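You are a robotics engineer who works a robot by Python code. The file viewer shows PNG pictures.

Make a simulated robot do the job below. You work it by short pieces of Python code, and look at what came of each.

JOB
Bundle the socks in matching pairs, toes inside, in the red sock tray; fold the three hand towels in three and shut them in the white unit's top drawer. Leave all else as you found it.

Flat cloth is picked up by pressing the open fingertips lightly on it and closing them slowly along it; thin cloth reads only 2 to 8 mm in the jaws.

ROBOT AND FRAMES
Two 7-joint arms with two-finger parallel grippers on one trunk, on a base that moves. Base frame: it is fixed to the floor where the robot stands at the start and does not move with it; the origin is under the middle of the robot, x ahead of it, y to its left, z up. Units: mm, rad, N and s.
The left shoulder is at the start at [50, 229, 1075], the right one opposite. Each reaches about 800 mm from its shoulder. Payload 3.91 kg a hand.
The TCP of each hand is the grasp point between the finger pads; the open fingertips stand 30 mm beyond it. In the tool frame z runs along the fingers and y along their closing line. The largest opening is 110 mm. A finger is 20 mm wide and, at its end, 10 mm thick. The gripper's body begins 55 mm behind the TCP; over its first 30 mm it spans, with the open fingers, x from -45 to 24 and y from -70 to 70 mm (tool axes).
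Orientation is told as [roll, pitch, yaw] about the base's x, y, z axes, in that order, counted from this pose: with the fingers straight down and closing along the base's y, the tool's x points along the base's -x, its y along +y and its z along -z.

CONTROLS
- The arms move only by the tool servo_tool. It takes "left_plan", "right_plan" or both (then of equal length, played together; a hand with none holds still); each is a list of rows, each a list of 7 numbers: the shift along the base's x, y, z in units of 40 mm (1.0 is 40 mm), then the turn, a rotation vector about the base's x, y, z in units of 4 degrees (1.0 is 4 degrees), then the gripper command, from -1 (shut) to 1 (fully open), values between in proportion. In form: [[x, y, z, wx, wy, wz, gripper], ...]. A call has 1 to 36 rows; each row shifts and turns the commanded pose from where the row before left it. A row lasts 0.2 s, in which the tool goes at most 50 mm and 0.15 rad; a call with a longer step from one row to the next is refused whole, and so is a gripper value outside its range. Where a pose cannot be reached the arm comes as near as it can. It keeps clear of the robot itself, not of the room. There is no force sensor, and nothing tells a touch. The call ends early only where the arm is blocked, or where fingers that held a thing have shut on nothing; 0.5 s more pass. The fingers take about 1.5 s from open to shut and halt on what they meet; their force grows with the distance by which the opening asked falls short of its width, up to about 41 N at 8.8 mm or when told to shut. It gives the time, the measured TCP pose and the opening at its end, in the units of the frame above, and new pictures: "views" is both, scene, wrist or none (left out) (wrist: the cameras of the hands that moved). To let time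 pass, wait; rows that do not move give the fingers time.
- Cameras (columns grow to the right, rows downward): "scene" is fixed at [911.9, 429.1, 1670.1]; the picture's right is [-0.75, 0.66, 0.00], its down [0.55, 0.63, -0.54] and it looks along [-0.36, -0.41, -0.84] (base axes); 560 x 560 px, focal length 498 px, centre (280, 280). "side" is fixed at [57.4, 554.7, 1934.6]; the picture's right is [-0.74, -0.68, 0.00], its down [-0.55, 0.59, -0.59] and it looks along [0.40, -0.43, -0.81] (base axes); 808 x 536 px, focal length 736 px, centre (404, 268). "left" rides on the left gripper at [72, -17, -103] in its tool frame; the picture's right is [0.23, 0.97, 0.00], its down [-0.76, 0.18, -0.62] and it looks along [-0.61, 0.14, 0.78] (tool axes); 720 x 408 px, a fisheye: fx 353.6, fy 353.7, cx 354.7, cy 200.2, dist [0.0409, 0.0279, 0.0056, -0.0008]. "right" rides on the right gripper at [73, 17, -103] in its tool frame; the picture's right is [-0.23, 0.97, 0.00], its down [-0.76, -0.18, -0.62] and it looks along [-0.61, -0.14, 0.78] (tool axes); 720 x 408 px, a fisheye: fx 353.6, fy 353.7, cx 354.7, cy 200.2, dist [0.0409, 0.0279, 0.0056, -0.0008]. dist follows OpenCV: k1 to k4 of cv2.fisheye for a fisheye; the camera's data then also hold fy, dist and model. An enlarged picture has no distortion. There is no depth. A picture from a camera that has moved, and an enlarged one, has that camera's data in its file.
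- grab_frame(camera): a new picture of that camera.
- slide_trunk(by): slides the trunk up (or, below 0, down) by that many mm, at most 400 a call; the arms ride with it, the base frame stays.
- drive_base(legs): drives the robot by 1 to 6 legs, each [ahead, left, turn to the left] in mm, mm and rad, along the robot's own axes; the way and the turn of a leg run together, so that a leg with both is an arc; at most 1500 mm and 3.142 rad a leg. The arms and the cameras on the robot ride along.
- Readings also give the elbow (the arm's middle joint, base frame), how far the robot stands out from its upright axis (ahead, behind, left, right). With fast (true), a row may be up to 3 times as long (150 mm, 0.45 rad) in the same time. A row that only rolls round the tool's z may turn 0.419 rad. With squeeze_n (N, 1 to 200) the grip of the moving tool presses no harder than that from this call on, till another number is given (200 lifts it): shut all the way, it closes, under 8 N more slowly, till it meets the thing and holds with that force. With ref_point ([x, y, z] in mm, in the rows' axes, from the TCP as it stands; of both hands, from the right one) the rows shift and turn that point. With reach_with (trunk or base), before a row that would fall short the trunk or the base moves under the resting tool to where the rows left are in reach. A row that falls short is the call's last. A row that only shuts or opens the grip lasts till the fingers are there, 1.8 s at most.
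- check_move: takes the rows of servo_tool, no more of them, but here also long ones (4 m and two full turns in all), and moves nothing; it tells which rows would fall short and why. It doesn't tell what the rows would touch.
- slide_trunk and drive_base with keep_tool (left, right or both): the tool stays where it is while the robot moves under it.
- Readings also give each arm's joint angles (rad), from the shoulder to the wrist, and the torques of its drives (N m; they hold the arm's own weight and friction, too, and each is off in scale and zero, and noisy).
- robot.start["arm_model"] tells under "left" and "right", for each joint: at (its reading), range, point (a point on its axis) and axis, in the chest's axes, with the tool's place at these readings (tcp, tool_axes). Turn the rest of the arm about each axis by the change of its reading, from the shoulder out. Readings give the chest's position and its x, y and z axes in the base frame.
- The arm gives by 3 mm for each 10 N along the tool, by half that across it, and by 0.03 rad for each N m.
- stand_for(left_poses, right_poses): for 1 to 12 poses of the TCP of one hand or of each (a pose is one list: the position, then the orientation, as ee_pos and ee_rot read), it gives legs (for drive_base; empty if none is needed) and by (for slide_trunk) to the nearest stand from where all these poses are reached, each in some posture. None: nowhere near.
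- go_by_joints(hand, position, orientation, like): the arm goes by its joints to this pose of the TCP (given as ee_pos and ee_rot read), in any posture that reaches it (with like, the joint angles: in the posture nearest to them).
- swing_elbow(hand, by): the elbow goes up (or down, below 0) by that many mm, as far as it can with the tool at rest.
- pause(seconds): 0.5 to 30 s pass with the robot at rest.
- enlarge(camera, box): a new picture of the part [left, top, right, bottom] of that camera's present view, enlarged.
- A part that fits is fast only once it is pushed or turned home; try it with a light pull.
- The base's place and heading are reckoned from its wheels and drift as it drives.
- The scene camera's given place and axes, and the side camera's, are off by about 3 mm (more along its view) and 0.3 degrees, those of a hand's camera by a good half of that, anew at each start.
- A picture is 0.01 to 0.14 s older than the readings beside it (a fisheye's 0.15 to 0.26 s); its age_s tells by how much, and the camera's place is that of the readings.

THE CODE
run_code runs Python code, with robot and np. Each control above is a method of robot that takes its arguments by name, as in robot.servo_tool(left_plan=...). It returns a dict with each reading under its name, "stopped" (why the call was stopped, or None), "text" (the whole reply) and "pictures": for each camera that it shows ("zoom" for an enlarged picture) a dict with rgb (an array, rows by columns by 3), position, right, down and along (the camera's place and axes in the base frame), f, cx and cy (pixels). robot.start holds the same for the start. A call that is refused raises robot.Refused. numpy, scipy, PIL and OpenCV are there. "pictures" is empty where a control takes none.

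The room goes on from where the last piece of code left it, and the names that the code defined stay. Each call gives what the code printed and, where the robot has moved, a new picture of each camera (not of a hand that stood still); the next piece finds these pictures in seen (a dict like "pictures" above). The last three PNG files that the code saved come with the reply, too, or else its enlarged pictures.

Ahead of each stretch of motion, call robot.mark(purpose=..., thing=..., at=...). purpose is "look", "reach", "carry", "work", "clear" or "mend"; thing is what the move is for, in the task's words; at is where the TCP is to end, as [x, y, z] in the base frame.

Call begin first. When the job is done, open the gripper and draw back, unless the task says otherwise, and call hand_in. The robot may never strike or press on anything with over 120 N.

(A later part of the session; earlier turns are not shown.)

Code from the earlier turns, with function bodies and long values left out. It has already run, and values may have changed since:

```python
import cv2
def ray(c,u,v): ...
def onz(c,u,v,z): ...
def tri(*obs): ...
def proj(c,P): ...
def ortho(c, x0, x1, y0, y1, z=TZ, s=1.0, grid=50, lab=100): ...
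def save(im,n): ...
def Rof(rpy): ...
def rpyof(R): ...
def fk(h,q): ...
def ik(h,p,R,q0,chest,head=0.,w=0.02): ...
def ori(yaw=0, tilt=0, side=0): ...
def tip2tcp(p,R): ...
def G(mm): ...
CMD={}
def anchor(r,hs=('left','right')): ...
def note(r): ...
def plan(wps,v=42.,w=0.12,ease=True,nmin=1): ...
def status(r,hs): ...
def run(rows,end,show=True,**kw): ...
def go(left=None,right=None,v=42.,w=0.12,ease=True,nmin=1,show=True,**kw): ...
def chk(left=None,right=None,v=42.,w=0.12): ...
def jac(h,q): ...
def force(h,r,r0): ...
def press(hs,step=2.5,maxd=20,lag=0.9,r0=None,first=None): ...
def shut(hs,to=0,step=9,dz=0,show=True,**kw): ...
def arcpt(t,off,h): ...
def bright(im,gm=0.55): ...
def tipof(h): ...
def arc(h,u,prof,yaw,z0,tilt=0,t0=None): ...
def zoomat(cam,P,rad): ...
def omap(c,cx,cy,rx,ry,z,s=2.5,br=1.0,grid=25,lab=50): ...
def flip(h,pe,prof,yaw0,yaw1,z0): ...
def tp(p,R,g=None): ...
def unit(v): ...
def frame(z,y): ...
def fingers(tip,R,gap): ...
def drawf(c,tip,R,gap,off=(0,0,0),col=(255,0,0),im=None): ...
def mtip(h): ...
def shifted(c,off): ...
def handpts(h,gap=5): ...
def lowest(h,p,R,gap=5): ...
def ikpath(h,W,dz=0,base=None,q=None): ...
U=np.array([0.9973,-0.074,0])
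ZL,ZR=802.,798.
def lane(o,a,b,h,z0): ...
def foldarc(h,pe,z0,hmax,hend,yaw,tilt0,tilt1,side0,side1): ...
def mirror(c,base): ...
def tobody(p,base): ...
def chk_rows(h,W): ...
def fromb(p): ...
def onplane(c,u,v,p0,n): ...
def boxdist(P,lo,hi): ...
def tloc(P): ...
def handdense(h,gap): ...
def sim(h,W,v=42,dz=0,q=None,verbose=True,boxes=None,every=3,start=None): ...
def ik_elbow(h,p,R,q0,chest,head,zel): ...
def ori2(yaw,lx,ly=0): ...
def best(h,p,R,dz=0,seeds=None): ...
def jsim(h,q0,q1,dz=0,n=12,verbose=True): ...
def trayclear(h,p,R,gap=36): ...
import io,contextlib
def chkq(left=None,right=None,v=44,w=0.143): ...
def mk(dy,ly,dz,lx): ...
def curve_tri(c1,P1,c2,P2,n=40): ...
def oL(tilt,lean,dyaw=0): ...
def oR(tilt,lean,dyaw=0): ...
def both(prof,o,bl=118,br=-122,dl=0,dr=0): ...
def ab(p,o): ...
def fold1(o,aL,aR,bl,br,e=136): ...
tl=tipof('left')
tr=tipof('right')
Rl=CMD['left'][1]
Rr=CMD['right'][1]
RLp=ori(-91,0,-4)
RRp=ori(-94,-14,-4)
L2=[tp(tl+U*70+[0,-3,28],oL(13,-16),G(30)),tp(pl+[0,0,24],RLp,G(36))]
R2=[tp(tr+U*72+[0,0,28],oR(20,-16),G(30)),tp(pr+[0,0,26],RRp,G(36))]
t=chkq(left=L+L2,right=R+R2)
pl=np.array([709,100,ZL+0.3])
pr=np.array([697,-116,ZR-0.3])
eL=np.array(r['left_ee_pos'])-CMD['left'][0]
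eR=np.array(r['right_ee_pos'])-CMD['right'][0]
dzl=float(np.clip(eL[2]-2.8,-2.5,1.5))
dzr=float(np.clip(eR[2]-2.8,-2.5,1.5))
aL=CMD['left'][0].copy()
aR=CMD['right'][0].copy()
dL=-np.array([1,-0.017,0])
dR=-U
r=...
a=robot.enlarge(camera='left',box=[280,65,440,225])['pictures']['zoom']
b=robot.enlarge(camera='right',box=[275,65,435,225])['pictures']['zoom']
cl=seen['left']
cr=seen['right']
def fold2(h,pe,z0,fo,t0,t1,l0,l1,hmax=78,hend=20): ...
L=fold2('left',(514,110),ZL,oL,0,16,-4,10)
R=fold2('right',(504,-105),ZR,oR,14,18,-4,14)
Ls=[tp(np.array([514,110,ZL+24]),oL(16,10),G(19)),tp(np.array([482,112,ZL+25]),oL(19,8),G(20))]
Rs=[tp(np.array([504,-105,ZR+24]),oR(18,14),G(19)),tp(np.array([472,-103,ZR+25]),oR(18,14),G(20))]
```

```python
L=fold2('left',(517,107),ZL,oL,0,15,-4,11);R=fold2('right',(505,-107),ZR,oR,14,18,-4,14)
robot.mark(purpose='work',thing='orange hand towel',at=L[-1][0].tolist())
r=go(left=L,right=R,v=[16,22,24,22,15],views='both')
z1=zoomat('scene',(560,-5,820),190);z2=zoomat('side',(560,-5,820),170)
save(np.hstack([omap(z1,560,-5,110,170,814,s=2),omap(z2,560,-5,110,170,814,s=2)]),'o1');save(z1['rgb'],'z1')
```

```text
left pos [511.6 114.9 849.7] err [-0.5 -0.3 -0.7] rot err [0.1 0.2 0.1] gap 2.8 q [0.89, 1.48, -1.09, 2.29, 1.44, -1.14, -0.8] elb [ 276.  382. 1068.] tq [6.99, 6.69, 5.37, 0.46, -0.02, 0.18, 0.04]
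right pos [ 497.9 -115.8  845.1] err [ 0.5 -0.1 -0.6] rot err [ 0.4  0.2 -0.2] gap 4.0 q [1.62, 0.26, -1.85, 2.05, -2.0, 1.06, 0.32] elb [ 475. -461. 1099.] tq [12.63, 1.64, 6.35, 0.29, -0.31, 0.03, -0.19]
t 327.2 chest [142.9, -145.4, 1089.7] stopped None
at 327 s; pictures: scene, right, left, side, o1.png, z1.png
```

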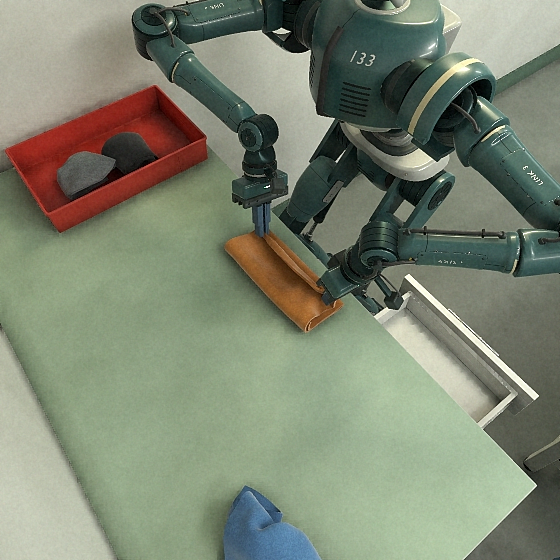

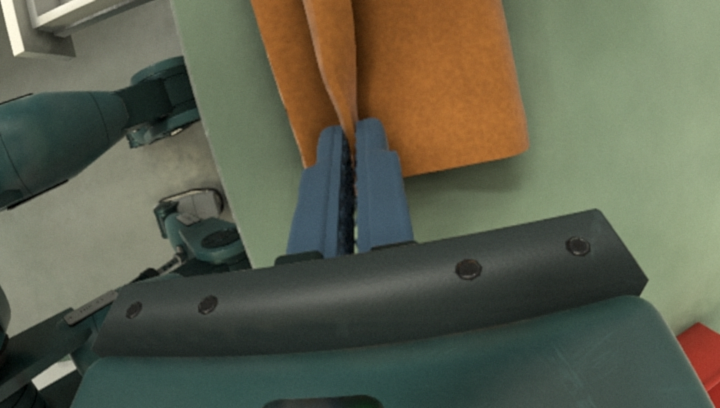

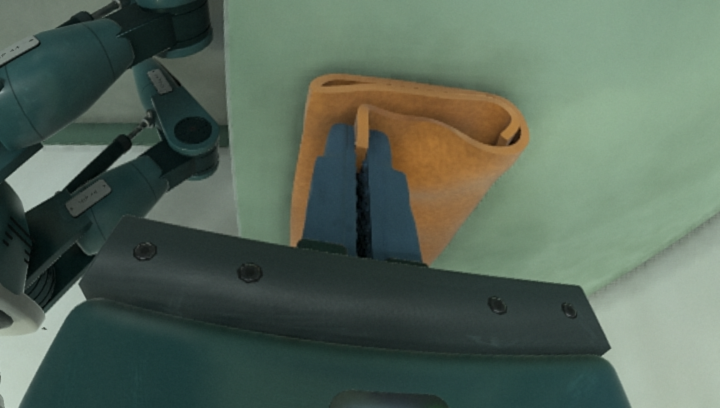

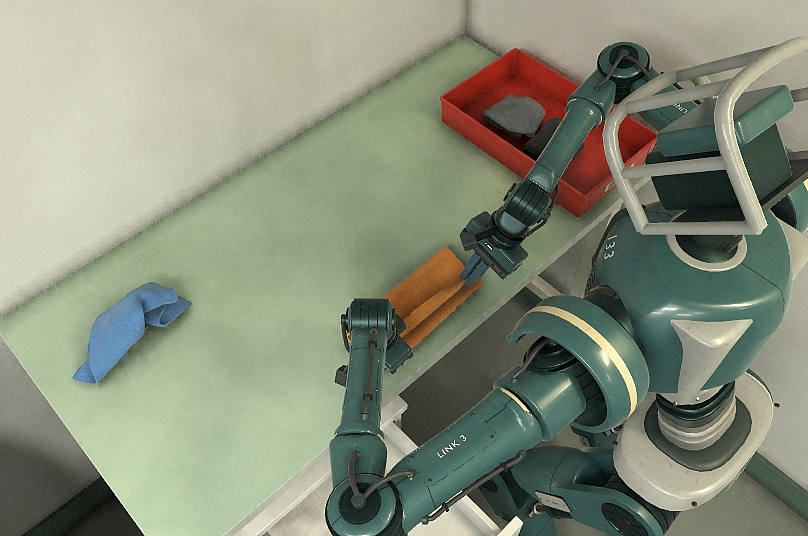

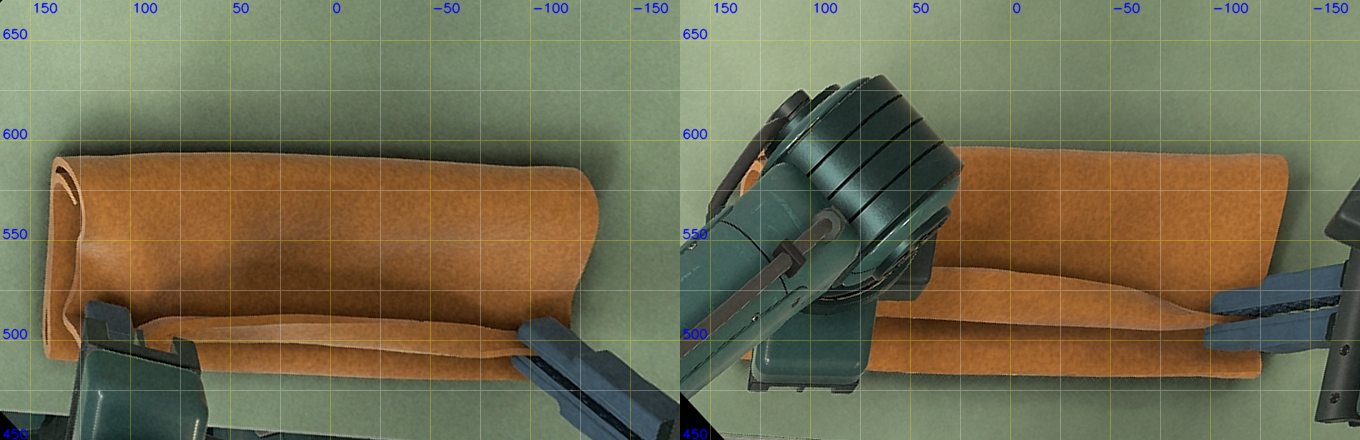

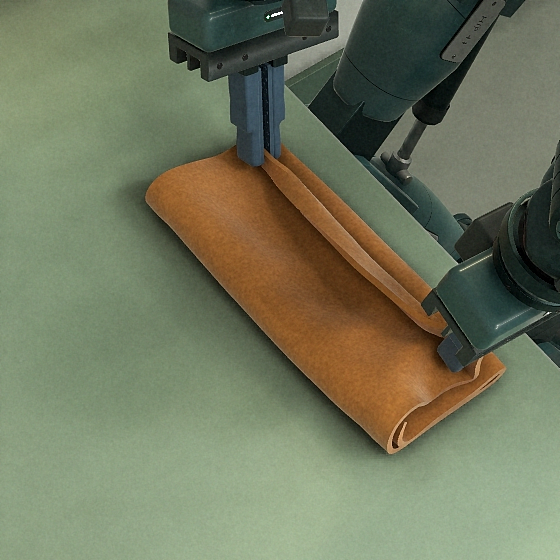

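```python
tl=tipof('left');tr=tipof('right');Rl=CMD['left'][1];Rr=CMD['right'][1]
L=[tp(tl+U*8,Rl,G(0)),tp(tl+U*7+[0,0,3],Rl,G(19)),tp(tl-U*30+[0,0,4],oL(18,11),G(20))]
R=[tp(tr+U*7,Rr,G(0)),tp(tr+U*6+[0,0,3],Rr,G(19)),tp(tr-U*31+[0,0,5],oR(18,15),G(20))]
L2=[tp(tl-U*25+[0,-6,42],oL(18,7),G(26))];R2=[tp(tr-U*30+[0,-22,50],oR(18,14),G(24))]
t=chkq(left=L+L2,right=R+R2);print(t)
if 'every row' in t:
    robot.mark(purpose='clear',thing='orange hand towel',at=L2[-1][0].tolist())
    r=go(left=L+L2,right=R+R2,v=[6,1.3,11,18],ease=False,views='both')
    z1=zoomat('scene',(545,-5,820),180);z2=zoomat('side',(545,-5,820),170)
    save(np.hstack([omap(z1,545,-5,100,170,814,s=2),omap(z2,545,-5,100,170,814,s=2)]),'o1');save(z1['rgb'],'z1')
```

```text
every row is in reach
left pos [488.6 112.1 891.9] err [-0.7 -0.3 -0.4] rot err [0.3 0.  0.1] gap 25.8 q [0.94, 1.55, -1.0, 2.33, 1.66, -1.24, -0.83] elb [ 260.  386. 1082.] tq [5.6, 5.4, 4.86, -0.38, 0.12, 0.38, -0.01]
right pos [ 468.6 -135.8  895.7] err [ 1.1 -0.3  0. ] rot err [ 0.6 -0.1 -0.2] gap 24.4 q [1.73, 0.34, -1.77, 2.22, -1.89, 1.14, 0.37] elb [ 464. -484. 1130.] tq [11.07, 1.24, 5.73, -0.11, -0.37, -0.07, 0.01]
t 329.7 chest [143.2, -145.1, 1087.7] stopped None
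at 330 s; pictures: scene, right, left, side, o1.png, z1.png
```

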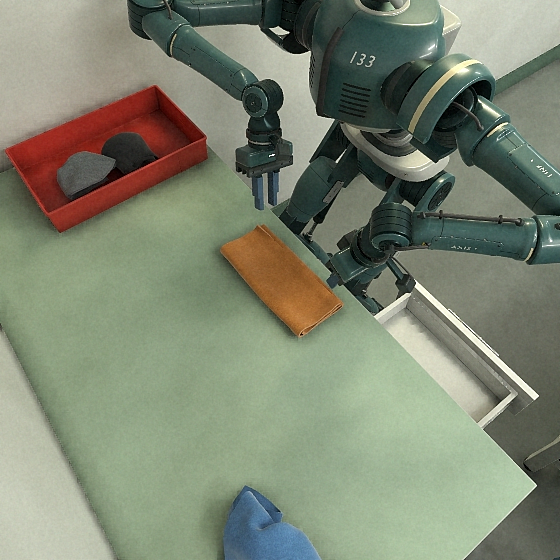

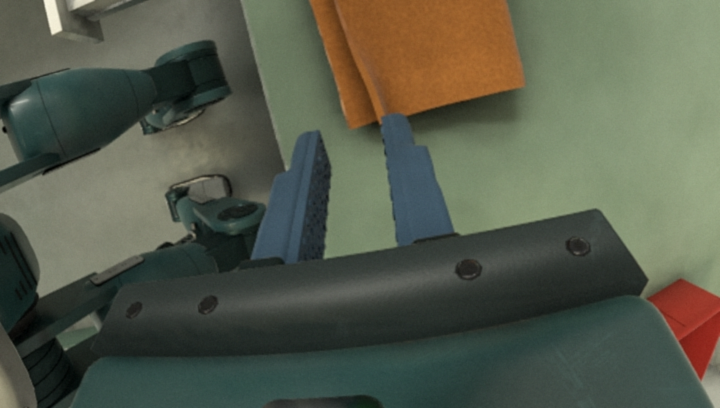

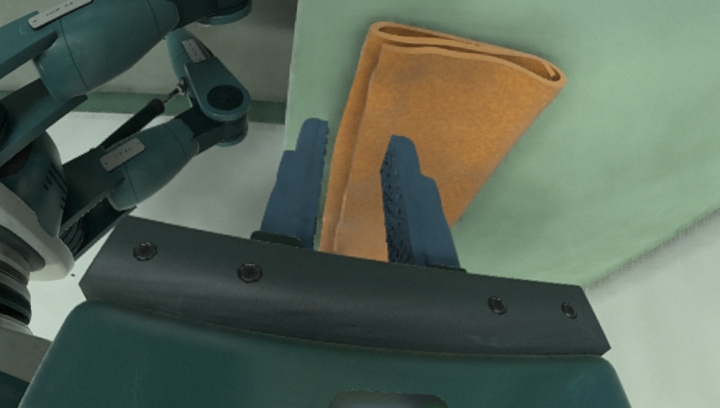

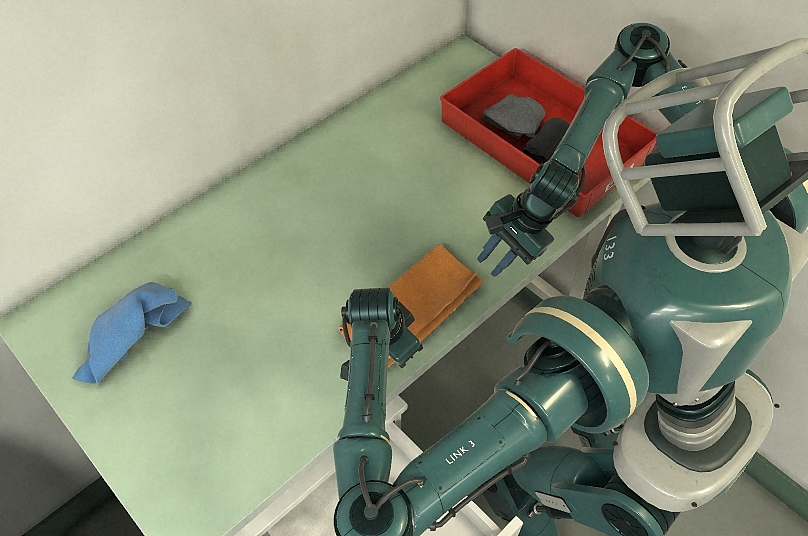

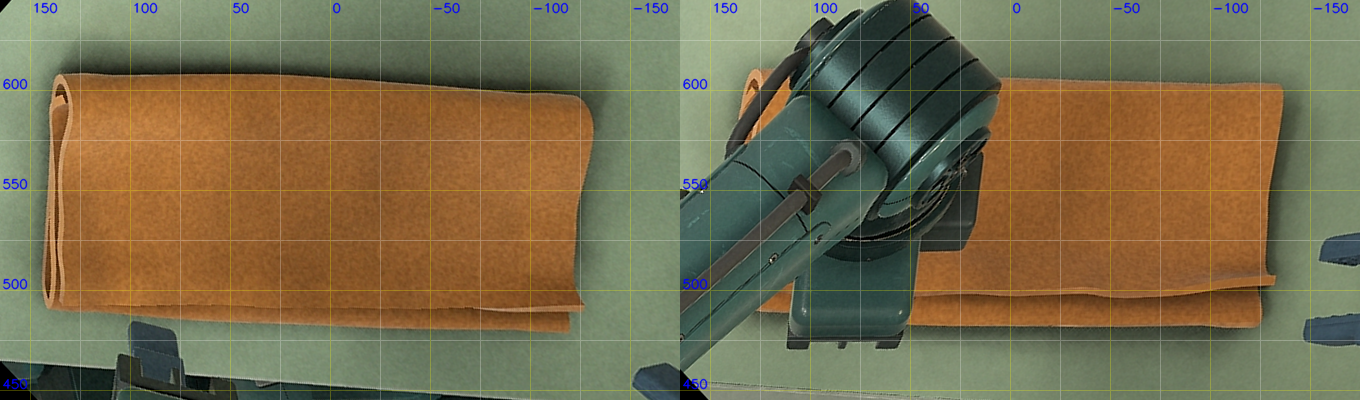

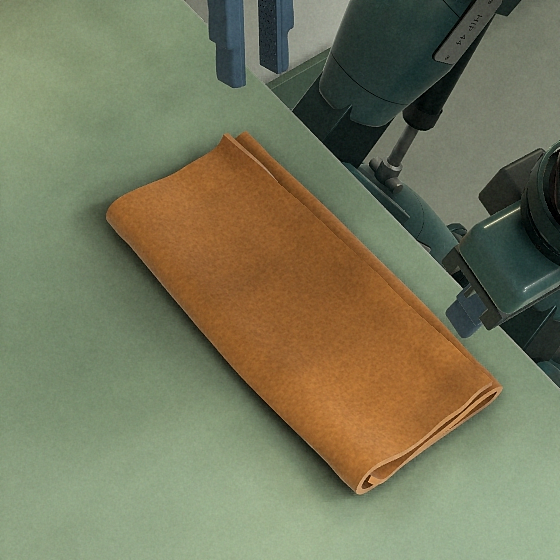

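```python
print('corners',tri((z1,108,215),(z2,0,0)) if False else '')
def oE(side,tilt=0,yaw=-3): return ori(yaw,tilt,side)
pe=np.array([546,-113,ZL+4.5])
A=[tp((520,20,885),ori(-55,8,6),G(36)),tp((543,-95,868),ori(-12,1,10),G(42)),tp(pe+[0,-4,32],oE(11),G(42)),tp(pe,oE(11),G(42))]
print(oE(11)[:,2],oE(11)[:,1])
q=sim('left',A,every=4)
B=[tp((547,-90,880),oE(10)),tp((545,-20,1000),oE(6)),tp((525,90,1085),oE(3,0,-4)),tp((440,280,1090),oE(2,0,-4)),tp((335,400,1030),oE(2,0,-4)),tp((312,420,880),oE(2,0,-4)),tp((308,425,790),oE(3,0,-4))]
C=[tp((310,440,752),oE(4,0,-4)),tp((307,400,712),oE(6,0,-4)),tp((302,330,645),oE(10,0,-4)),tp((297,265,580),oE(15,0,-4)),tp((293,212,522),oE(20,0,-4))]
q=sim('left',B+C,every=3,q=q,start=[A[-1][0],A[-1][1],-1])
```

```text
corners 
[ 0.   0.2 -1. ] [0.1 1.  0.2]
4 [508.2  60.  880.5] [1.06, 1.26, -0.99, 2.38, 1.47, -1.51, -0.13] 0.0 [ 334.2  361.  1043.9] {'table': 73, 'unit': 286}
8 [525.1  -1.  884.3] [1.2, 0.85, -1.1, 2.28, 1.34, -1.84, 0.59] 0.0 [ 434.5  282.6 1016. ] {'table': 77, 'unit': 299}
12 [539.9 -75.8 873.5] [1.28, 0.48, -1.25, 2.01, 1.32, -1.98, 1.18] 0.0 [ 493.8  183.4 1012.8] {'table': 65, 'unit': 308}
16 [ 546.  -113.   806.5] [1.21, 0.33, -1.37, 1.79, 1.23, -1.9, 1.42] 0.0 [498.2 140.  986.3] {'table': 0, 'unit': 266}
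worst {'table': 0, 'unit': 266} err 0.0 elbow ymin 136
3 [546.9 -82.1 898.8] [1.4, 0.44, -1.29, 1.89, 1.47, -1.98, 1.44] 0.0 [ 504.5  171.3 1045.1] {'table': 94, 'unit': 339}
6 [ 544.8  -16.7 1003.8] [1.71, 0.67, -1.28, 1.94, 1.79, -1.98, 1.33] 0.0 [ 475.1  237.7 1127.6] {'table': 200, 'unit': 421}
9 [ 527.3   80.5 1083.6] [2.13, 0.97, -1.52, 1.92, 2.03, -1.98, 1.05] 0.0 [ 390.9  311.1 1189.4] {'table': 280, 'unit': 493}
12 [ 486.   195.1 1089. ] [2.85, 1.26, -2.25, 1.98, 2.07, -1.98, 0.69] 0.1 [ 276.8  365.7 1188.3] {'table': 286, 'unit': 499}
15 [ 422.5  304.9 1087.4] [0.78, 2.06, -0.3, 1.95, 2.08, -1.91, 0.21] 0.0 [ 148.4  361.9 1200.6] {'table': 286, 'unit': 503}
18 [ 339.9  395.4 1038.1] [1.15, 2.31, -0.87, 1.95, 1.95, -1.8, -0.21] 0.0 [  54.3  330.7 1181.3] {'table': 266, 'unit': 479}
21 [315.9 416.4 927.1] [1.26, 2.39, -1.3, 2.05, 1.76, -1.51, -0.3] 0.0 [  28.1  320.5 1157.8] {'table': 196, 'unit': 389}
24 [308.1 424.2 798.7] [1.31, 2.31, -1.74, 2.04, 1.52, -1.16, -0.26] 0.0 [  41.4  335.2 1135.5] {'table': 147, 'unit': 291}
27 [306.1 387.5 699.8] [1.37, 2.17, -2.12, 2.08, 1.13, -0.9, 0.08] 0.0 [  72.   356.3 1109.1] {'table': 124, 'unit': 230}
30 [299.7 299.4 614.9] [1.31, 1.71, -2.54, 2.16, 0.43, -0.83, 1.08] 0.1 [ 201.   389.7 1079.8] {'table': 113, 'unit': 191}
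33 [293.8 222.7 534.1] [0.9, 1.06, -2.42, 2.01, 0.26, -1.08, 1.78] 0.0 [349.8 332.8 974. ] {'table': 95, 'unit': 167}
34 [293. 212. 522.] [0.86, 0.98, -2.4, 1.97, 0.28, -1.11, 1.82] 0.0 [358.6 319.3 957. ] {'table': 89, 'unit': 167}
worst {'table': 22, 'unit': 167} err 38.7 elbow ymin 145
at 330 s; pictures: none, as the robot has not moved
```

```python
T0=8
pe=np.array([546,-113,ZL+5.5])
A=[tp((520,20,885),ori(-55,12,6),G(36)),tp((540,-95,868),ori(-12,T0+1,10),G(42)),tp(pe+[0,-4,32],oE(11,T0),G(42)),tp(pe,oE(11,T0),G(42))]
qa=sim('left',A,every=40)
for dz in (70,):
    B0=[tp((547,-95,860),oE(11,T0))]
    q=sim('left',B0,every=40,q=qa,start=[A[-1][0],A[-1][1],-1])
    st=[B0[-1][0]+[0,0,dz],B0[-1][1],-1]
    B=[tp((545,-20,1000),oE(10,T0)),tp((525,90,1058),oE(14,T0,-4)),tp((445,270,1062),oE(22,T0,-4)),tp((345,395,1020),oE(24,T0,-4)),tp((316,420,880),oE(16,T0,-4)),tp((310,425,790),oE(12,T0,-4))]
    C=[tp((312,440,748),oE(10,T0,-4)),tp((309,400,708),oE(10,T0,-4)),tp((304,330,642),oE(12,T0,-4)),tp((299,265,578),oE(16,T0,-4)),tp((295,212,522),oE(20,T0,-4))]
    q=sim('left',B+C,every=2,q=q,start=st,dz=dz)
print(lowest('left',C[-1][0],C[-1][1],20))
```

```text
16 [ 546.  -113.   807.5] [1.19, 0.35, -1.39, 1.9, 1.09, -1.91, 1.49] 0.0 [495.2 143.9 980.5] {'table': 0, 'unit': 247}
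worst {'table': 0, 'unit': 247} err 0.0 elbow ymin 139
3 [547. -95. 860.] [1.29, 0.4, -1.32, 1.96, 1.23, -1.98, 1.51] 0.0 [ 501.5  158.5 1011.7] {'table': 46, 'unit': 291}
worst {'table': 7, 'unit': 263} err 0.0 elbow ymin 148
2 [546.3 -55.5 971.2] [1.4, 0.53, -1.3, 2.05, 1.37, -1.98, 1.48] 0.0 [ 494.9  198.2 1116.8] {'table': 157, 'unit': 383}
4 [ 541.9   11.2 1022.3] [1.57, 0.75, -1.29, 2.14, 1.55, -1.98, 1.38] 0.0 [ 464.7  258.4 1162.7] {'table': 208, 'unit': 423}
6 [ 525.8   86.8 1057.8] [1.77, 1.0, -1.37, 2.22, 1.67, -1.98, 1.22] 0.0 [ 408.3  315.8 1197.8] {'table': 243, 'unit': 456}
8 [ 498.7  165.6 1060.3] [1.96, 1.29, -1.55, 2.33, 1.65, -1.98, 1.03] 0.0 [ 331.4  362.6 1198.8] {'table': 245, 'unit': 458}
10 [ 459.8  244.  1061.7] [0.88, 1.65, -0.43, 2.41, 1.58, -1.98, 0.75] 1.9 [ 233.6  388.1 1182.5] {'table': 246, 'unit': 459}
12 [ 411.5  317.6 1056.4] [1.1, 2.13, -0.81, 2.43, 1.58, -1.64, 0.42] 0.0 [ 104.4  359.5 1239.2] {'table': 240, 'unit': 453}
14 [ 356.3  382.8 1031. ] [1.24, 2.42, -1.13, 2.41, 1.47, -1.42, 0.12] 0.0 [  22.   312.3 1238.3] {'table': 215, 'unit': 428}
16 [330.3 408.3 977.5] [1.29, 2.5, -1.4, 2.37, 1.36, -1.24, -0.0] 0.0 [   1.1  297.7 1227.1] {'table': 162, 'unit': 375}
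18 [316.5 419.6 885. ] [1.34, 2.44, -1.76, 2.26, 1.19, -1.03, -0.02] 0.0 [   8.4  309.8 1206.2] {'table': 70, 'unit': 283}
20 [310.2 423.9 801.1] [1.42, 2.33, -2.06, 2.1, 1.08, -0.84, -0.01] 0.0 [  29.9  330.9 1178.4] {'table': 0, 'unit': 200}
22 [310.9 425.9 727.9] [1.56, 2.2, -2.34, 1.92, 1.02, -0.69, 0.02] 0.0 [  60.2  350.7 1145.8] {'table': 0, 'unit': 127}
24 [306.2 361.  671.1] [1.29, 1.81, -2.54, 1.97, 0.32, -0.52, 1.07] 0.3 [ 169.9  387.2 1159.4] {'table': 0, 'unit': 70}
26 [301.8 301.5 614.3] [0.95, 1.36, -2.49, 1.94, -0.08, -0.75, 1.82] 0.0 [ 288.3  374.5 1099.5] {'table': -43, 'unit': 13}
28 [297.4 244.  556.2] [0.74, 1.0, -2.4, 1.8, -0.0, -0.98, 2.01] 0.0 [ 339.5  324.3 1016.4] {'table': -55, 'unit': 0}
30 [295. 212. 522.] [0.65, 0.82, -2.35, 1.68, 0.08, -1.05, 2.04] 0.0 [350.  286.7 972.9] {'table': -53, 'unit': 0}
worst {'table': -58, 'unit': 0} err 1.9 elbow ymin 173
{'tip': 514, 'body': 574, 'cam': 611, 'wrist': 707}
at 330 s; pictures: none, as the robot has not moved
```

```python
T0=np.array([447,0,0.])
TE=12
pe=np.array([547,-113,ZL+6])
A=[tp((520,20,885),ori(-55,14,5),G(36)),tp((540,-95,868),ori(-12,TE,8),G(42)),tp(pe+[0,-4,32],oE(10,TE),G(42)),tp(pe,oE(10,TE),G(42))]
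qa=sim('left',A,every=4);print(chkq(left=A))
B0=[tp((548,-98,850),oE(0,TE))]
q=sim('left',B0,every=40,q=qa,start=[A[-1][0],A[-1][1],-1])
st=[B0[-1][0]+[0,0,70],B0[-1][1],-1]
B=[tp((546,-30,995),oE(-12,TE)),tp((530,80,1056),oE(-14,TE,-4)),tp((450,265,1060),oE(-6,TE,-4)),tp((350,395,1020),oE(2,TE,-4)),tp((318,420,880),oE(4,TE,-4)),tp((312,425,790),oE(5,TE,-4))]
C=[tp((313,440,748),oE(6,TE,-4)),tp((310,400,708),oE(8,TE,-4)),tp((305,330,642),oE(12,TE,-4)),tp((300,265,578),oE(16,TE,-4)),tp((297,212,522),oE(20,TE,-4))]
q=sim('left',B+C,every=2,q=q,start=st,dz=70)
print(lowest('left',C[-1][0],C[-1][1],20))
```

```text
4 [509.   59.  880.7] [1.04, 1.31, -0.98, 2.39, 1.48, -1.43, -0.15] 0.0 [ 320.8  367.3 1049. ] {'table': 73, 'unit': 286}
8 [524.9  -3.2 884.2] [1.15, 0.93, -1.07, 2.36, 1.28, -1.72, 0.6] 0.0 [ 415.5  301.4 1014.7] {'table': 76, 'unit': 297}
12 [536.6 -77.8 873. ] [1.2, 0.52, -1.2, 2.17, 1.14, -1.96, 1.24] 0.0 [483.  195.9 993.7] {'table': 64, 'unit': 306}
16 [ 547. -113.  808.] [1.16, 0.36, -1.38, 1.95, 1.01, -1.92, 1.51] 0.0 [491.5 148.1 973.5] {'table': 0, 'unit': 266}
worst {'table': 0, 'unit': 266} err 0.0 elbow ymin 143
left hand would fall short: row 10, 11, 12, 13, 14 (row 10: the arm would meet the other arm; short by 18.0 mm and 0.105 rad; the last pose is in reach with the trunk moved by -200.0 mm; with reach_with the robot looks for a place from which the rows are in reach)
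3 [548. -98. 850.] [1.17, 0.51, -1.23, 2.09, 1.11, -1.84, 1.45] 0.0 [481.  193.3 985. ] {'table': 45, 'unit': 300}
worst {'table': 13, 'unit': 281} err 0.0 elbow ymin 160
2 [547.3 -64.2 962.3] [1.18, 0.68, -1.08, 2.19, 1.26, -1.8, 1.37] 0.0 [ 461.7  240.6 1070.7] {'table': 156, 'unit': 388}
4 [ 544.1   -4.4 1014.4] [1.18, 0.93, -0.87, 2.24, 1.5, -1.74, 1.21] 0.0 [ 417.   303.1 1094.8] {'table': 207, 'unit': 424}
6 [ 532.6   67.4 1054.1] [1.18, 1.19, -0.71, 2.24, 1.71, -1.73, 1.0] 0.0 [ 356.6  351.4 1122.5] {'table': 247, 'unit': 460}
8 [ 510.6  143.6 1058.4] [1.12, 1.51, -0.68, 2.24, 1.84, -1.64, 0.75] 0.0 [ 268.5  384.6 1158.7] {'table': 251, 'unit': 464}
10 [ 474.1  221.5 1059.8] [1.17, 1.87, -0.8, 2.23, 1.94, -1.54, 0.44] 0.0 [ 169.2  384.1 1200.8] {'table': 253, 'unit': 468}
12 [ 431.2  294.7 1057.9] [1.25, 2.12, -0.96, 2.19, 1.95, -1.52, 0.15] 0.0 [  95.4  361.9 1215.4] {'table': 256, 'unit': 474}
14 [ 375.3  367.5 1038.6] [1.33, 2.34, -1.15, 2.13, 1.88, -1.48, -0.15] 0.0 [  35.   329.3 1213. ] {'table': 254, 'unit': 470}
16 [ 340.8  402.6 1001.8] [1.38, 2.45, -1.33, 2.12, 1.78, -1.39, -0.3] 0.0 [   7.1  309.1 1204.2] {'table': 237, 'unit': 447}
18 [322.4 416.7 916.1] [1.44, 2.47, -1.65, 2.12, 1.59, -1.17, -0.35] 0.0 [  -1.5  304.2 1186.4] {'table': 185, 'unit': 378}
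20 [313.7 422.4 832. ] [1.51, 2.43, -1.95, 2.05, 1.41, -0.96, -0.34] 0.0 [   6.8  313.4 1163.7] {'table': 157, 'unit': 313}
22 [313.  439.5 752.3] [1.64, 2.32, -2.24, 1.87, 1.28, -0.78, -0.32] 0.0 [  30.6  330.8 1130.8] {'table': 142, 'unit': 258}
24 [309.  386.5 695. ] [1.85, 2.4, -2.52, 1.95, 0.86, -0.76, -0.06] 0.0 [  20.   312.2 1081.3] {'table': 137, 'unit': 225}
26 [304.9 328.1 640.2] [2.05, 2.54, -2.54, 1.86, 1.11, -0.98, -0.41] 65.3 [  13.6  281.2 1028. ] {'table': 145, 'unit': 205}
28 [300.4 271.1 584.1] [2.09, 2.54, -2.54, 1.79, 1.31, -1.11, -0.55] 155.9 [  19.3  280.8 1019.2] {'table': 153, 'unit': 189}
30 [297.5 222.8 533.7] [2.09, 2.54, -2.54, 1.79, 1.37, -1.16, -0.58] 236.0 [  18.8  280.8 1019.9] {'table': 163, 'unit': 176}
31 [297. 212. 522.] [2.09, 2.54, -2.54, 1.79, 1.38, -1.16, -0.58] 254.2 [  18.3  280.9 1020.6] {'table': 164, 'unit': 175}
worst {'table': 131, 'unit': 175} err 254.2 elbow ymin 211
{'tip': 513, 'body': 572, 'cam': 603, 'wrist': 703}
at 330 s; pictures: scene, side
```

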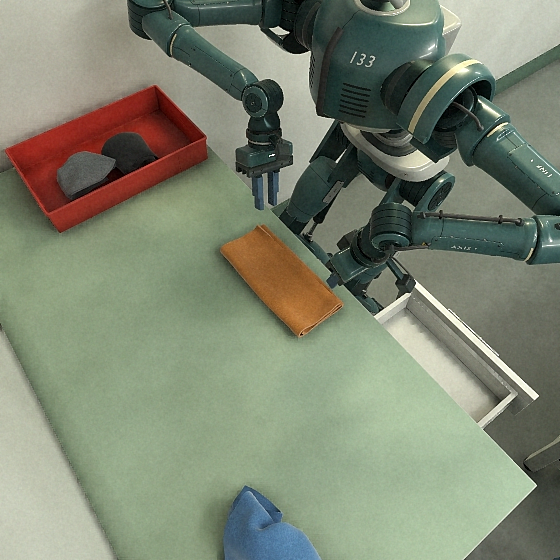

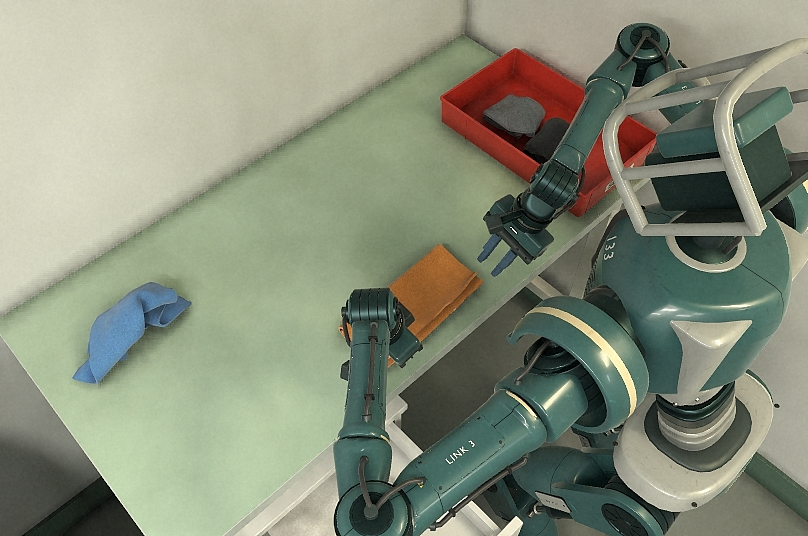

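```python
def endplan(TE,l1,l2,yd,xd=300):
    pe=np.array([556,113,ZL+6])
    A=[tp((520,108,880),ori(-50,TE*.5+8,0),G(36)),tp(pe+[-3,4,34],oE(-10,TE,-5),G(42)),tp(pe,oE(-10,TE,-3),G(42))]
    B=[tp((556,95,880),oE(-14,TE),G(0)),tp((548,85,990),oE(l1*.8,TE)),tp((505,125,1052),oE(l1,TE,-4)),tp((400,yd-15,1050),oE(l2,TE,-4)),tp((xd+15,yd,960),oE(l2,TE,-4)),tp((xd-3,yd-10,800),oE(l2*.8,TE,-4))]
    C=[tp((xd-8,183,748),oE(l2*.7,TE,-4)),tp((xd-5,222,708),oE(l2*.7,TE,-4)),tp((xd,290,642),oE(-22,TE,-4)),tp((xd+5,355,578),oE(-20,TE,-4)),tp((xd+9,408,522),oE(-20,TE,-4))]
    return A,B,C
for TE in (0,-10,-18):
  for l1,l2,yd in ((-30,-35,215),(-35,-45,200),(-35,-30,245)):
    A,B,C=endplan(TE,l1,l2,yd)
    for dz in (0,):
        buf=io.StringIO()
        with contextlib.redirect_stdout(buf): q=sim('left',A+B+C,verbose=False,dz=dz)
        print(TE,l1,l2,yd,dz,np.round(q,1).tolist(),buf.getvalue().strip(),'|',chkq(left=A+B+C)[:130])
```

```text
0 -30 -35 215 0 [0.2, 1.4, -1.5, 1.0, 2.8, -0.7, -1.3] worst {'table': 0, 'unit': 166} err 0.7 elbow ymin 319 | every row is in reach
0 -35 -45 200 0 [0.2, 1.4, -1.5, 1.0, 2.8, -0.7, -1.3] worst {'table': 1, 'unit': 166} err 0.7 elbow ymin 323 | every row is in reach
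0 -35 -30 245 0 [0.2, 1.4, -1.5, 1.0, 2.8, -0.7, -1.3] worst {'table': 3, 'unit': 166} err 0.7 elbow ymin 318 | every row is in reach
-10 -30 -35 215 0 [0.7, 1.3, -2.1, 1.0, 2.8, -0.8, -1.1] worst {'table': 3, 'unit': 151} err 0.1 elbow ymin 339 | every row is in reach
-10 -35 -45 200 0 [0.7, 1.3, -2.1, 1.0, 2.8, -0.8, -1.1] worst {'table': 0, 'unit': 151} err 0.1 elbow ymin 339 | every row is in reach
-10 -35 -30 245 0 [0.7, 1.3, -2.1, 1.0, 2.8, -0.8, -1.1] worst {'table': 2, 'unit': 151} err 0.1 elbow ymin 339 | every row is in reach
-18 -30 -35 215 0 [0.7, 1.2, -2.2, 0.9, 2.7, -0.9, -0.9] worst {'table': 0, 'unit': 133} err 0.1 elbow ymin 325 | every row is in reach
-18 -35 -45 200 0 [0.6, 1.2, -2.1, 0.9, 2.6, -0.9, -0.9] worst {'table': 6, 'unit': 133} err 0.1 elbow ymin 325 | every row is in reach
-18 -35 -30 245 0 [0.5, 1.2, -1.9, 0.9, 2.5, -0.9, -0.8] worst {'table': 0, 'unit': 133} err 0.5 elbow ymin 325 | every row is in reach
at 330 s; pictures: scene, side
```

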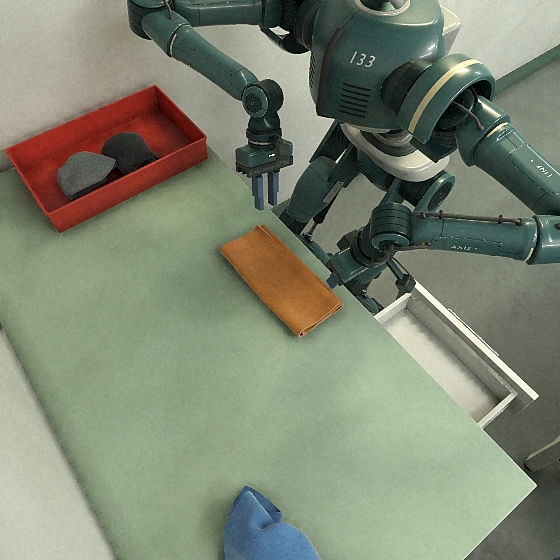

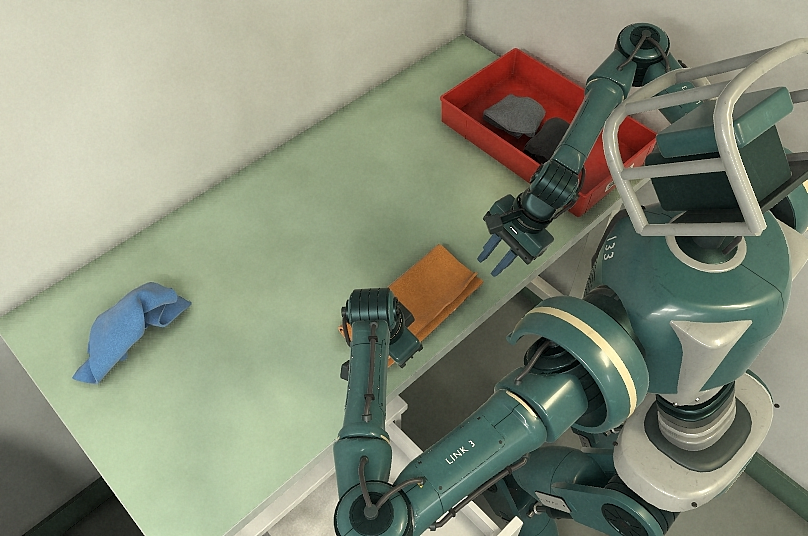

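```python
cl=seen['left'];print(onz(cl,372,25,806),onz(cl,562,78,808),onz(cl,465,42,804),onz(cl,465,57,814))
TE=-6
pe=np.array([554,116,ZL+6]);RE=oE(-10,TE,-3)
A=[tp((522,112,872),ori(-50,6,0),G(36)),tp(pe+[0,3,36],RE,G(44))]
robot.mark(purpose='reach',thing='orange hand towel',at=tip2tcp(pe,RE).tolist())
r=go(left=A,v=26,w=0.143,views='wrist')
cl=r['pictures']['left']
save(np.hstack([omap(cl,552,110,75,60,804,s=4,grid=10,lab=20),omap(cl,552,110,75,60,814,s=4,grid=10,lab=20)]),'o1')
```

```text
[499.1 127.1 806. ] [620.2 116.8 808. ] [550.8 124.4 804. ] [549.1 121.  814. ]
left pos [556.6 123.4 872.4] err [-0.8 -0.6 -1. ] rot err [-0.3  0.1  0.1] gap 43.8 q [1.07, 1.19, -1.07, 1.94, 1.62, -1.62, 0.74] elb [ 351.  351. 1033.] tq [9.08, 4.3, 5.79, 0.14, 0.32, 0.15, -0.02]
t 332.8 chest [143.3, -145.2, 1087.1] stopped None
at 333 s; pictures: scene, left, side, o1.png
```

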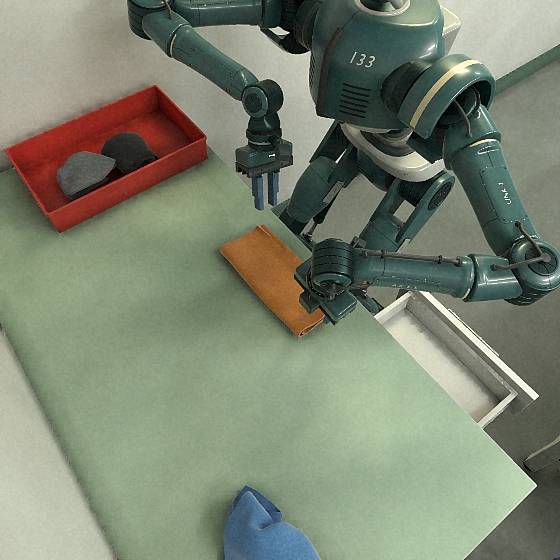

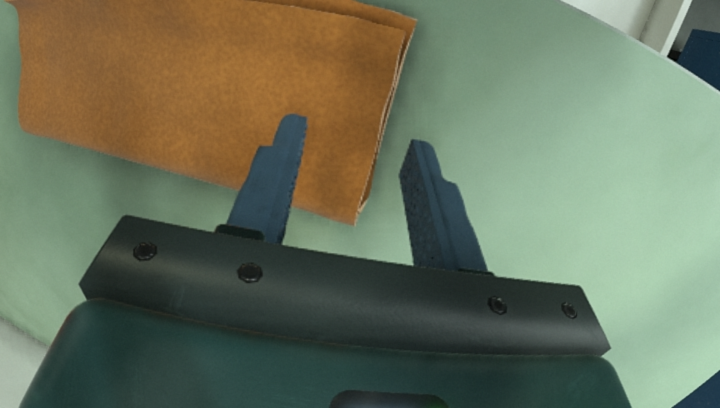

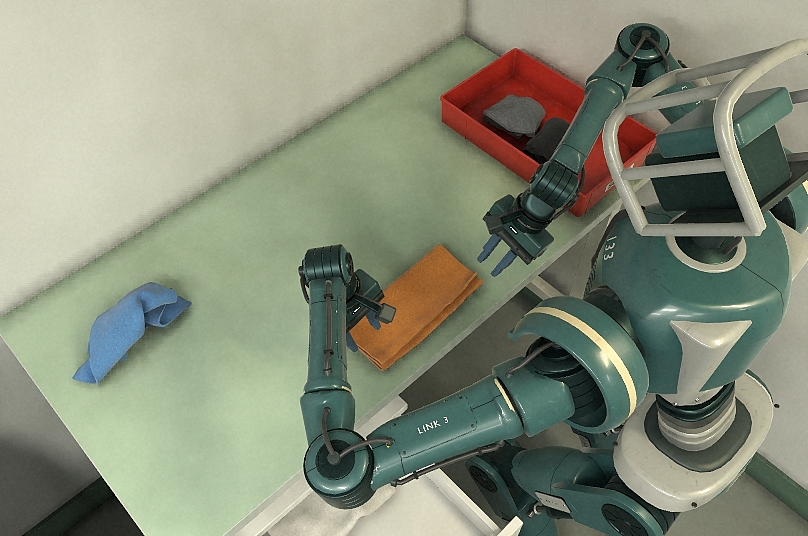

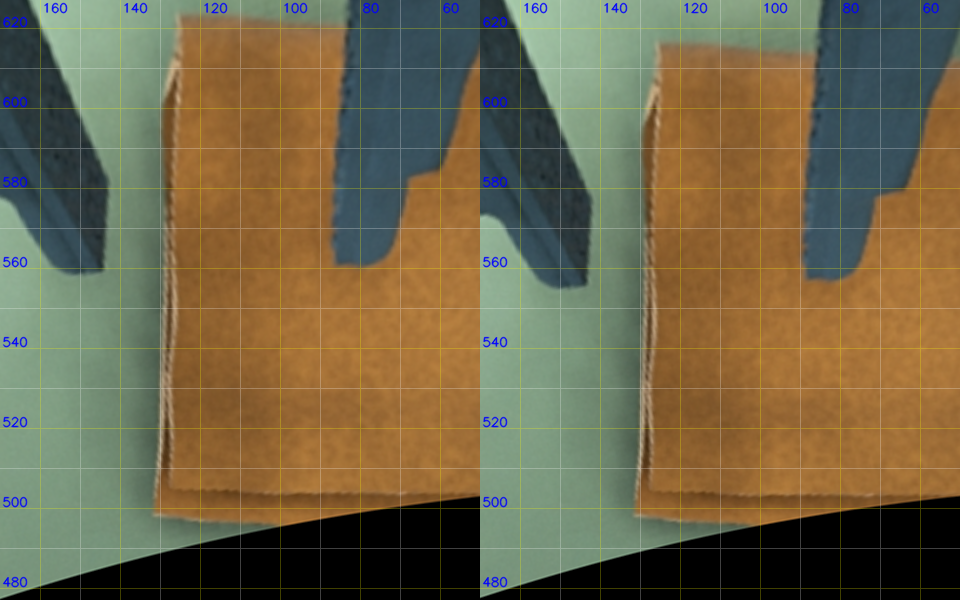

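```python
pe=np.array([556,112,ZL+4.5]);RE=oE(-10,TE,-2)
robot.mark(purpose='reach',thing='orange hand towel',at=tip2tcp(pe,RE).tolist())
r=go(left=[tp(pe,RE,G(44))],v=10,views='wrist')
save(r['pictures']['left']['rgb'],'z3')
aL=CMD['left'][0].copy();dL=-np.array([0.035,0.999,0])
r=go(left=[(aL+dL*2.4+[0,0,-0.5],None,G(38)),(aL+dL*14+[0,0,-1.5],None,G(4)),(None,None,G(0))],v=2.4,ease=False,views='wrist')
a=robot.enlarge(camera='left',box=[230,10,490,230])['pictures']['zoom'];save(bright(a['rgb'],1.2),'z1')
z=zoomat('scene',(556,80,820),110);save(bright(z['rgb'],1.2),'z2')
```

```text
left pos [559.2 116.7 835.9] err [-0.1 -0.4  0. ] rot err [-0.2  0.2  0. ] gap 43.8 q [1.01, 1.16, -1.1, 1.92, 1.55, -1.55, 0.75] elb [ 354.  347. 1020.] tq [8.7, 4.07, 4.93, 0.48, 0.05, 0.13, 0.02]
t 334.3 chest [143.0, -145.2, 1087.2] stopped None
left pos [559.1 102.8 838.7] err [ 0.3 -0.3  4.3] rot err [-0.3 -0.1  0. ] gap 9.2 q [1.01, 1.13, -1.1, 1.94, 1.54, -1.55, 0.79] elb [ 361.  342. 1017.] tq [5.32, 4.23, 2.4, 0.57, 0.04, 0.17, -0.03]
t 336.0 chest [142.8, -145.6, 1087.0] stopped None
at 336 s; pictures: scene, left, side, z3.png, z1.png, z2.png
```

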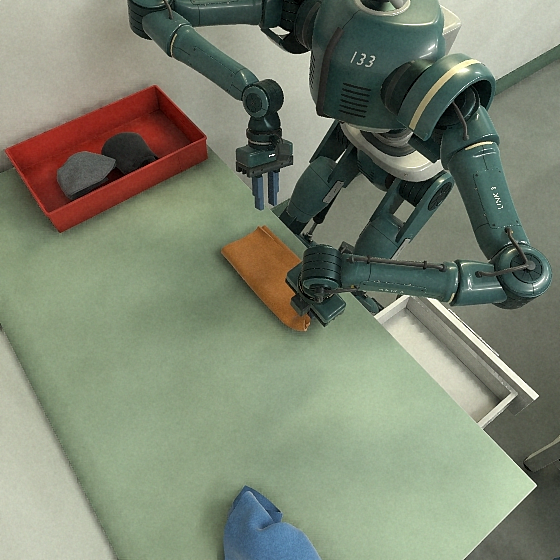

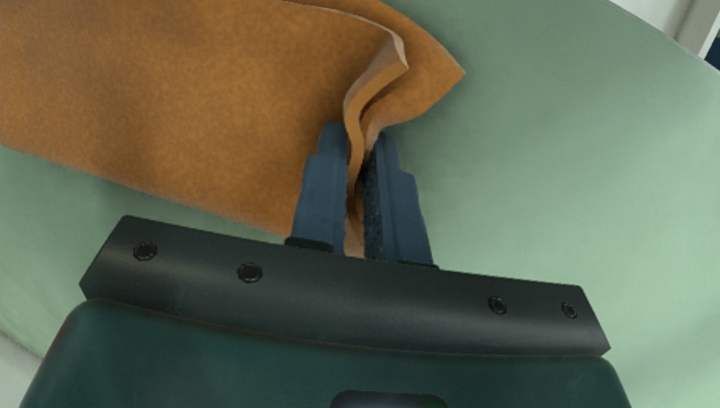

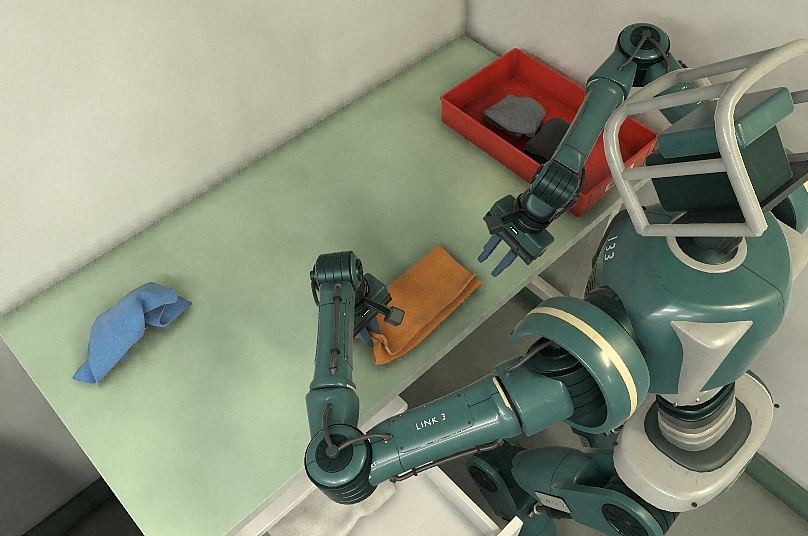

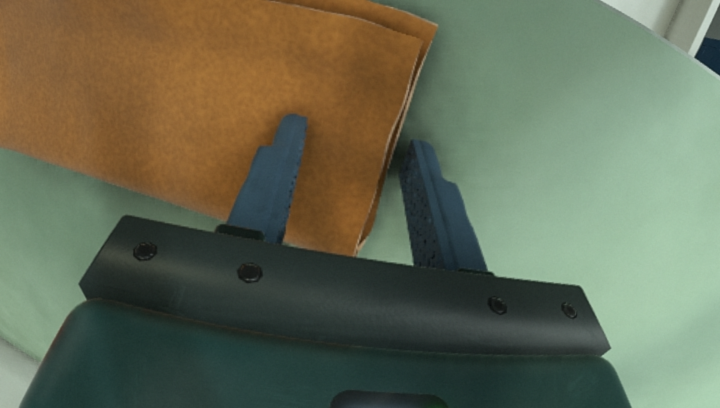

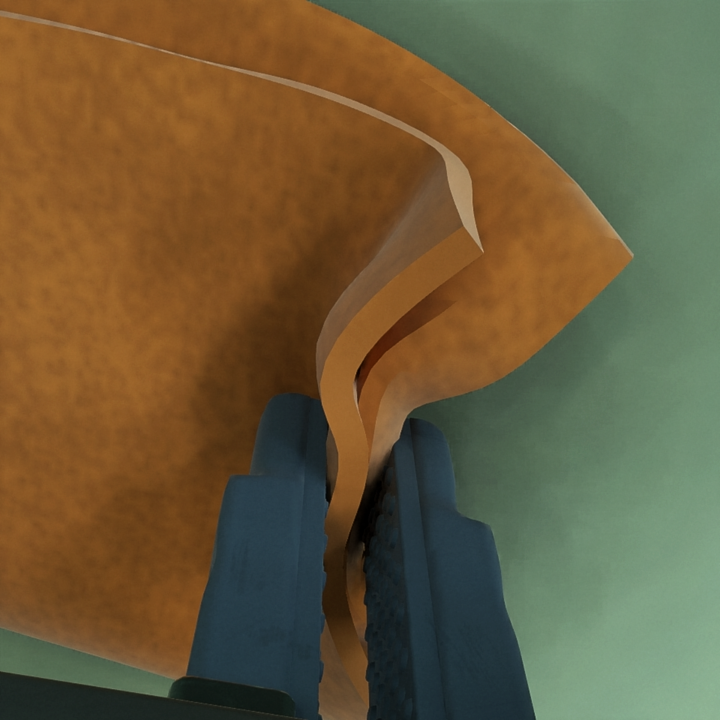

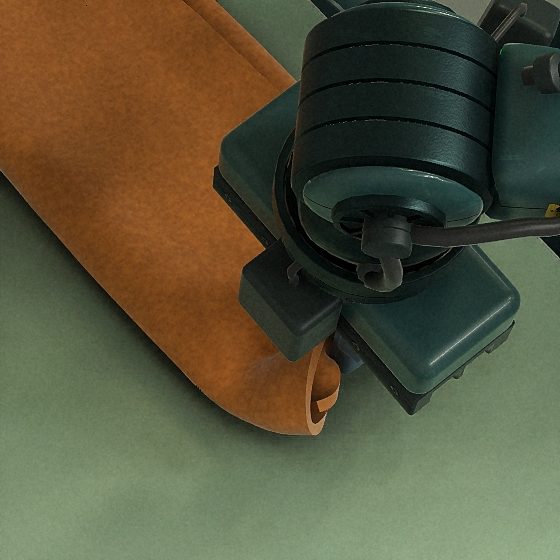

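```python
B=[tp((556,88,875),oE(-14,TE,-2)),tp((552,72,975),oE(-24,TE,-3)),tp((535,95,1048),oE(-30,TE,-4))]
robot.mark(purpose='carry',thing='orange hand towel',at=[309,420,550])
r=go(left=B,v=[20,28,24],views='both')
z1=zoomat('scene',(535,90,930),190);z2=zoomat('side',(535,90,930),170);save(z1['rgb'],'z1');save(z2['rgb'],'z2')
save(bright(robot.grab_frame(camera='right')['pictures']['right']['rgb'],1.2),'z3')
```

```text
left pos [ 537.7  110.  1072.8] err [-1.1  0.2 -1. ] rot err [ 0.1  0.1 -0. ] gap 8.0 q [1.34, 1.2, -0.79, 1.84, 2.14, -1.85, 0.88] elb [ 358.  353. 1074.] tq [9.95, 1.85, 5.05, -1.41, 0.67, 0.35, 0.05]
t 338.9 chest [143.4, -145.4, 1089.4] stopped None
at 340 s; pictures: scene, left, side, z1.png, z2.png, z3.png
```

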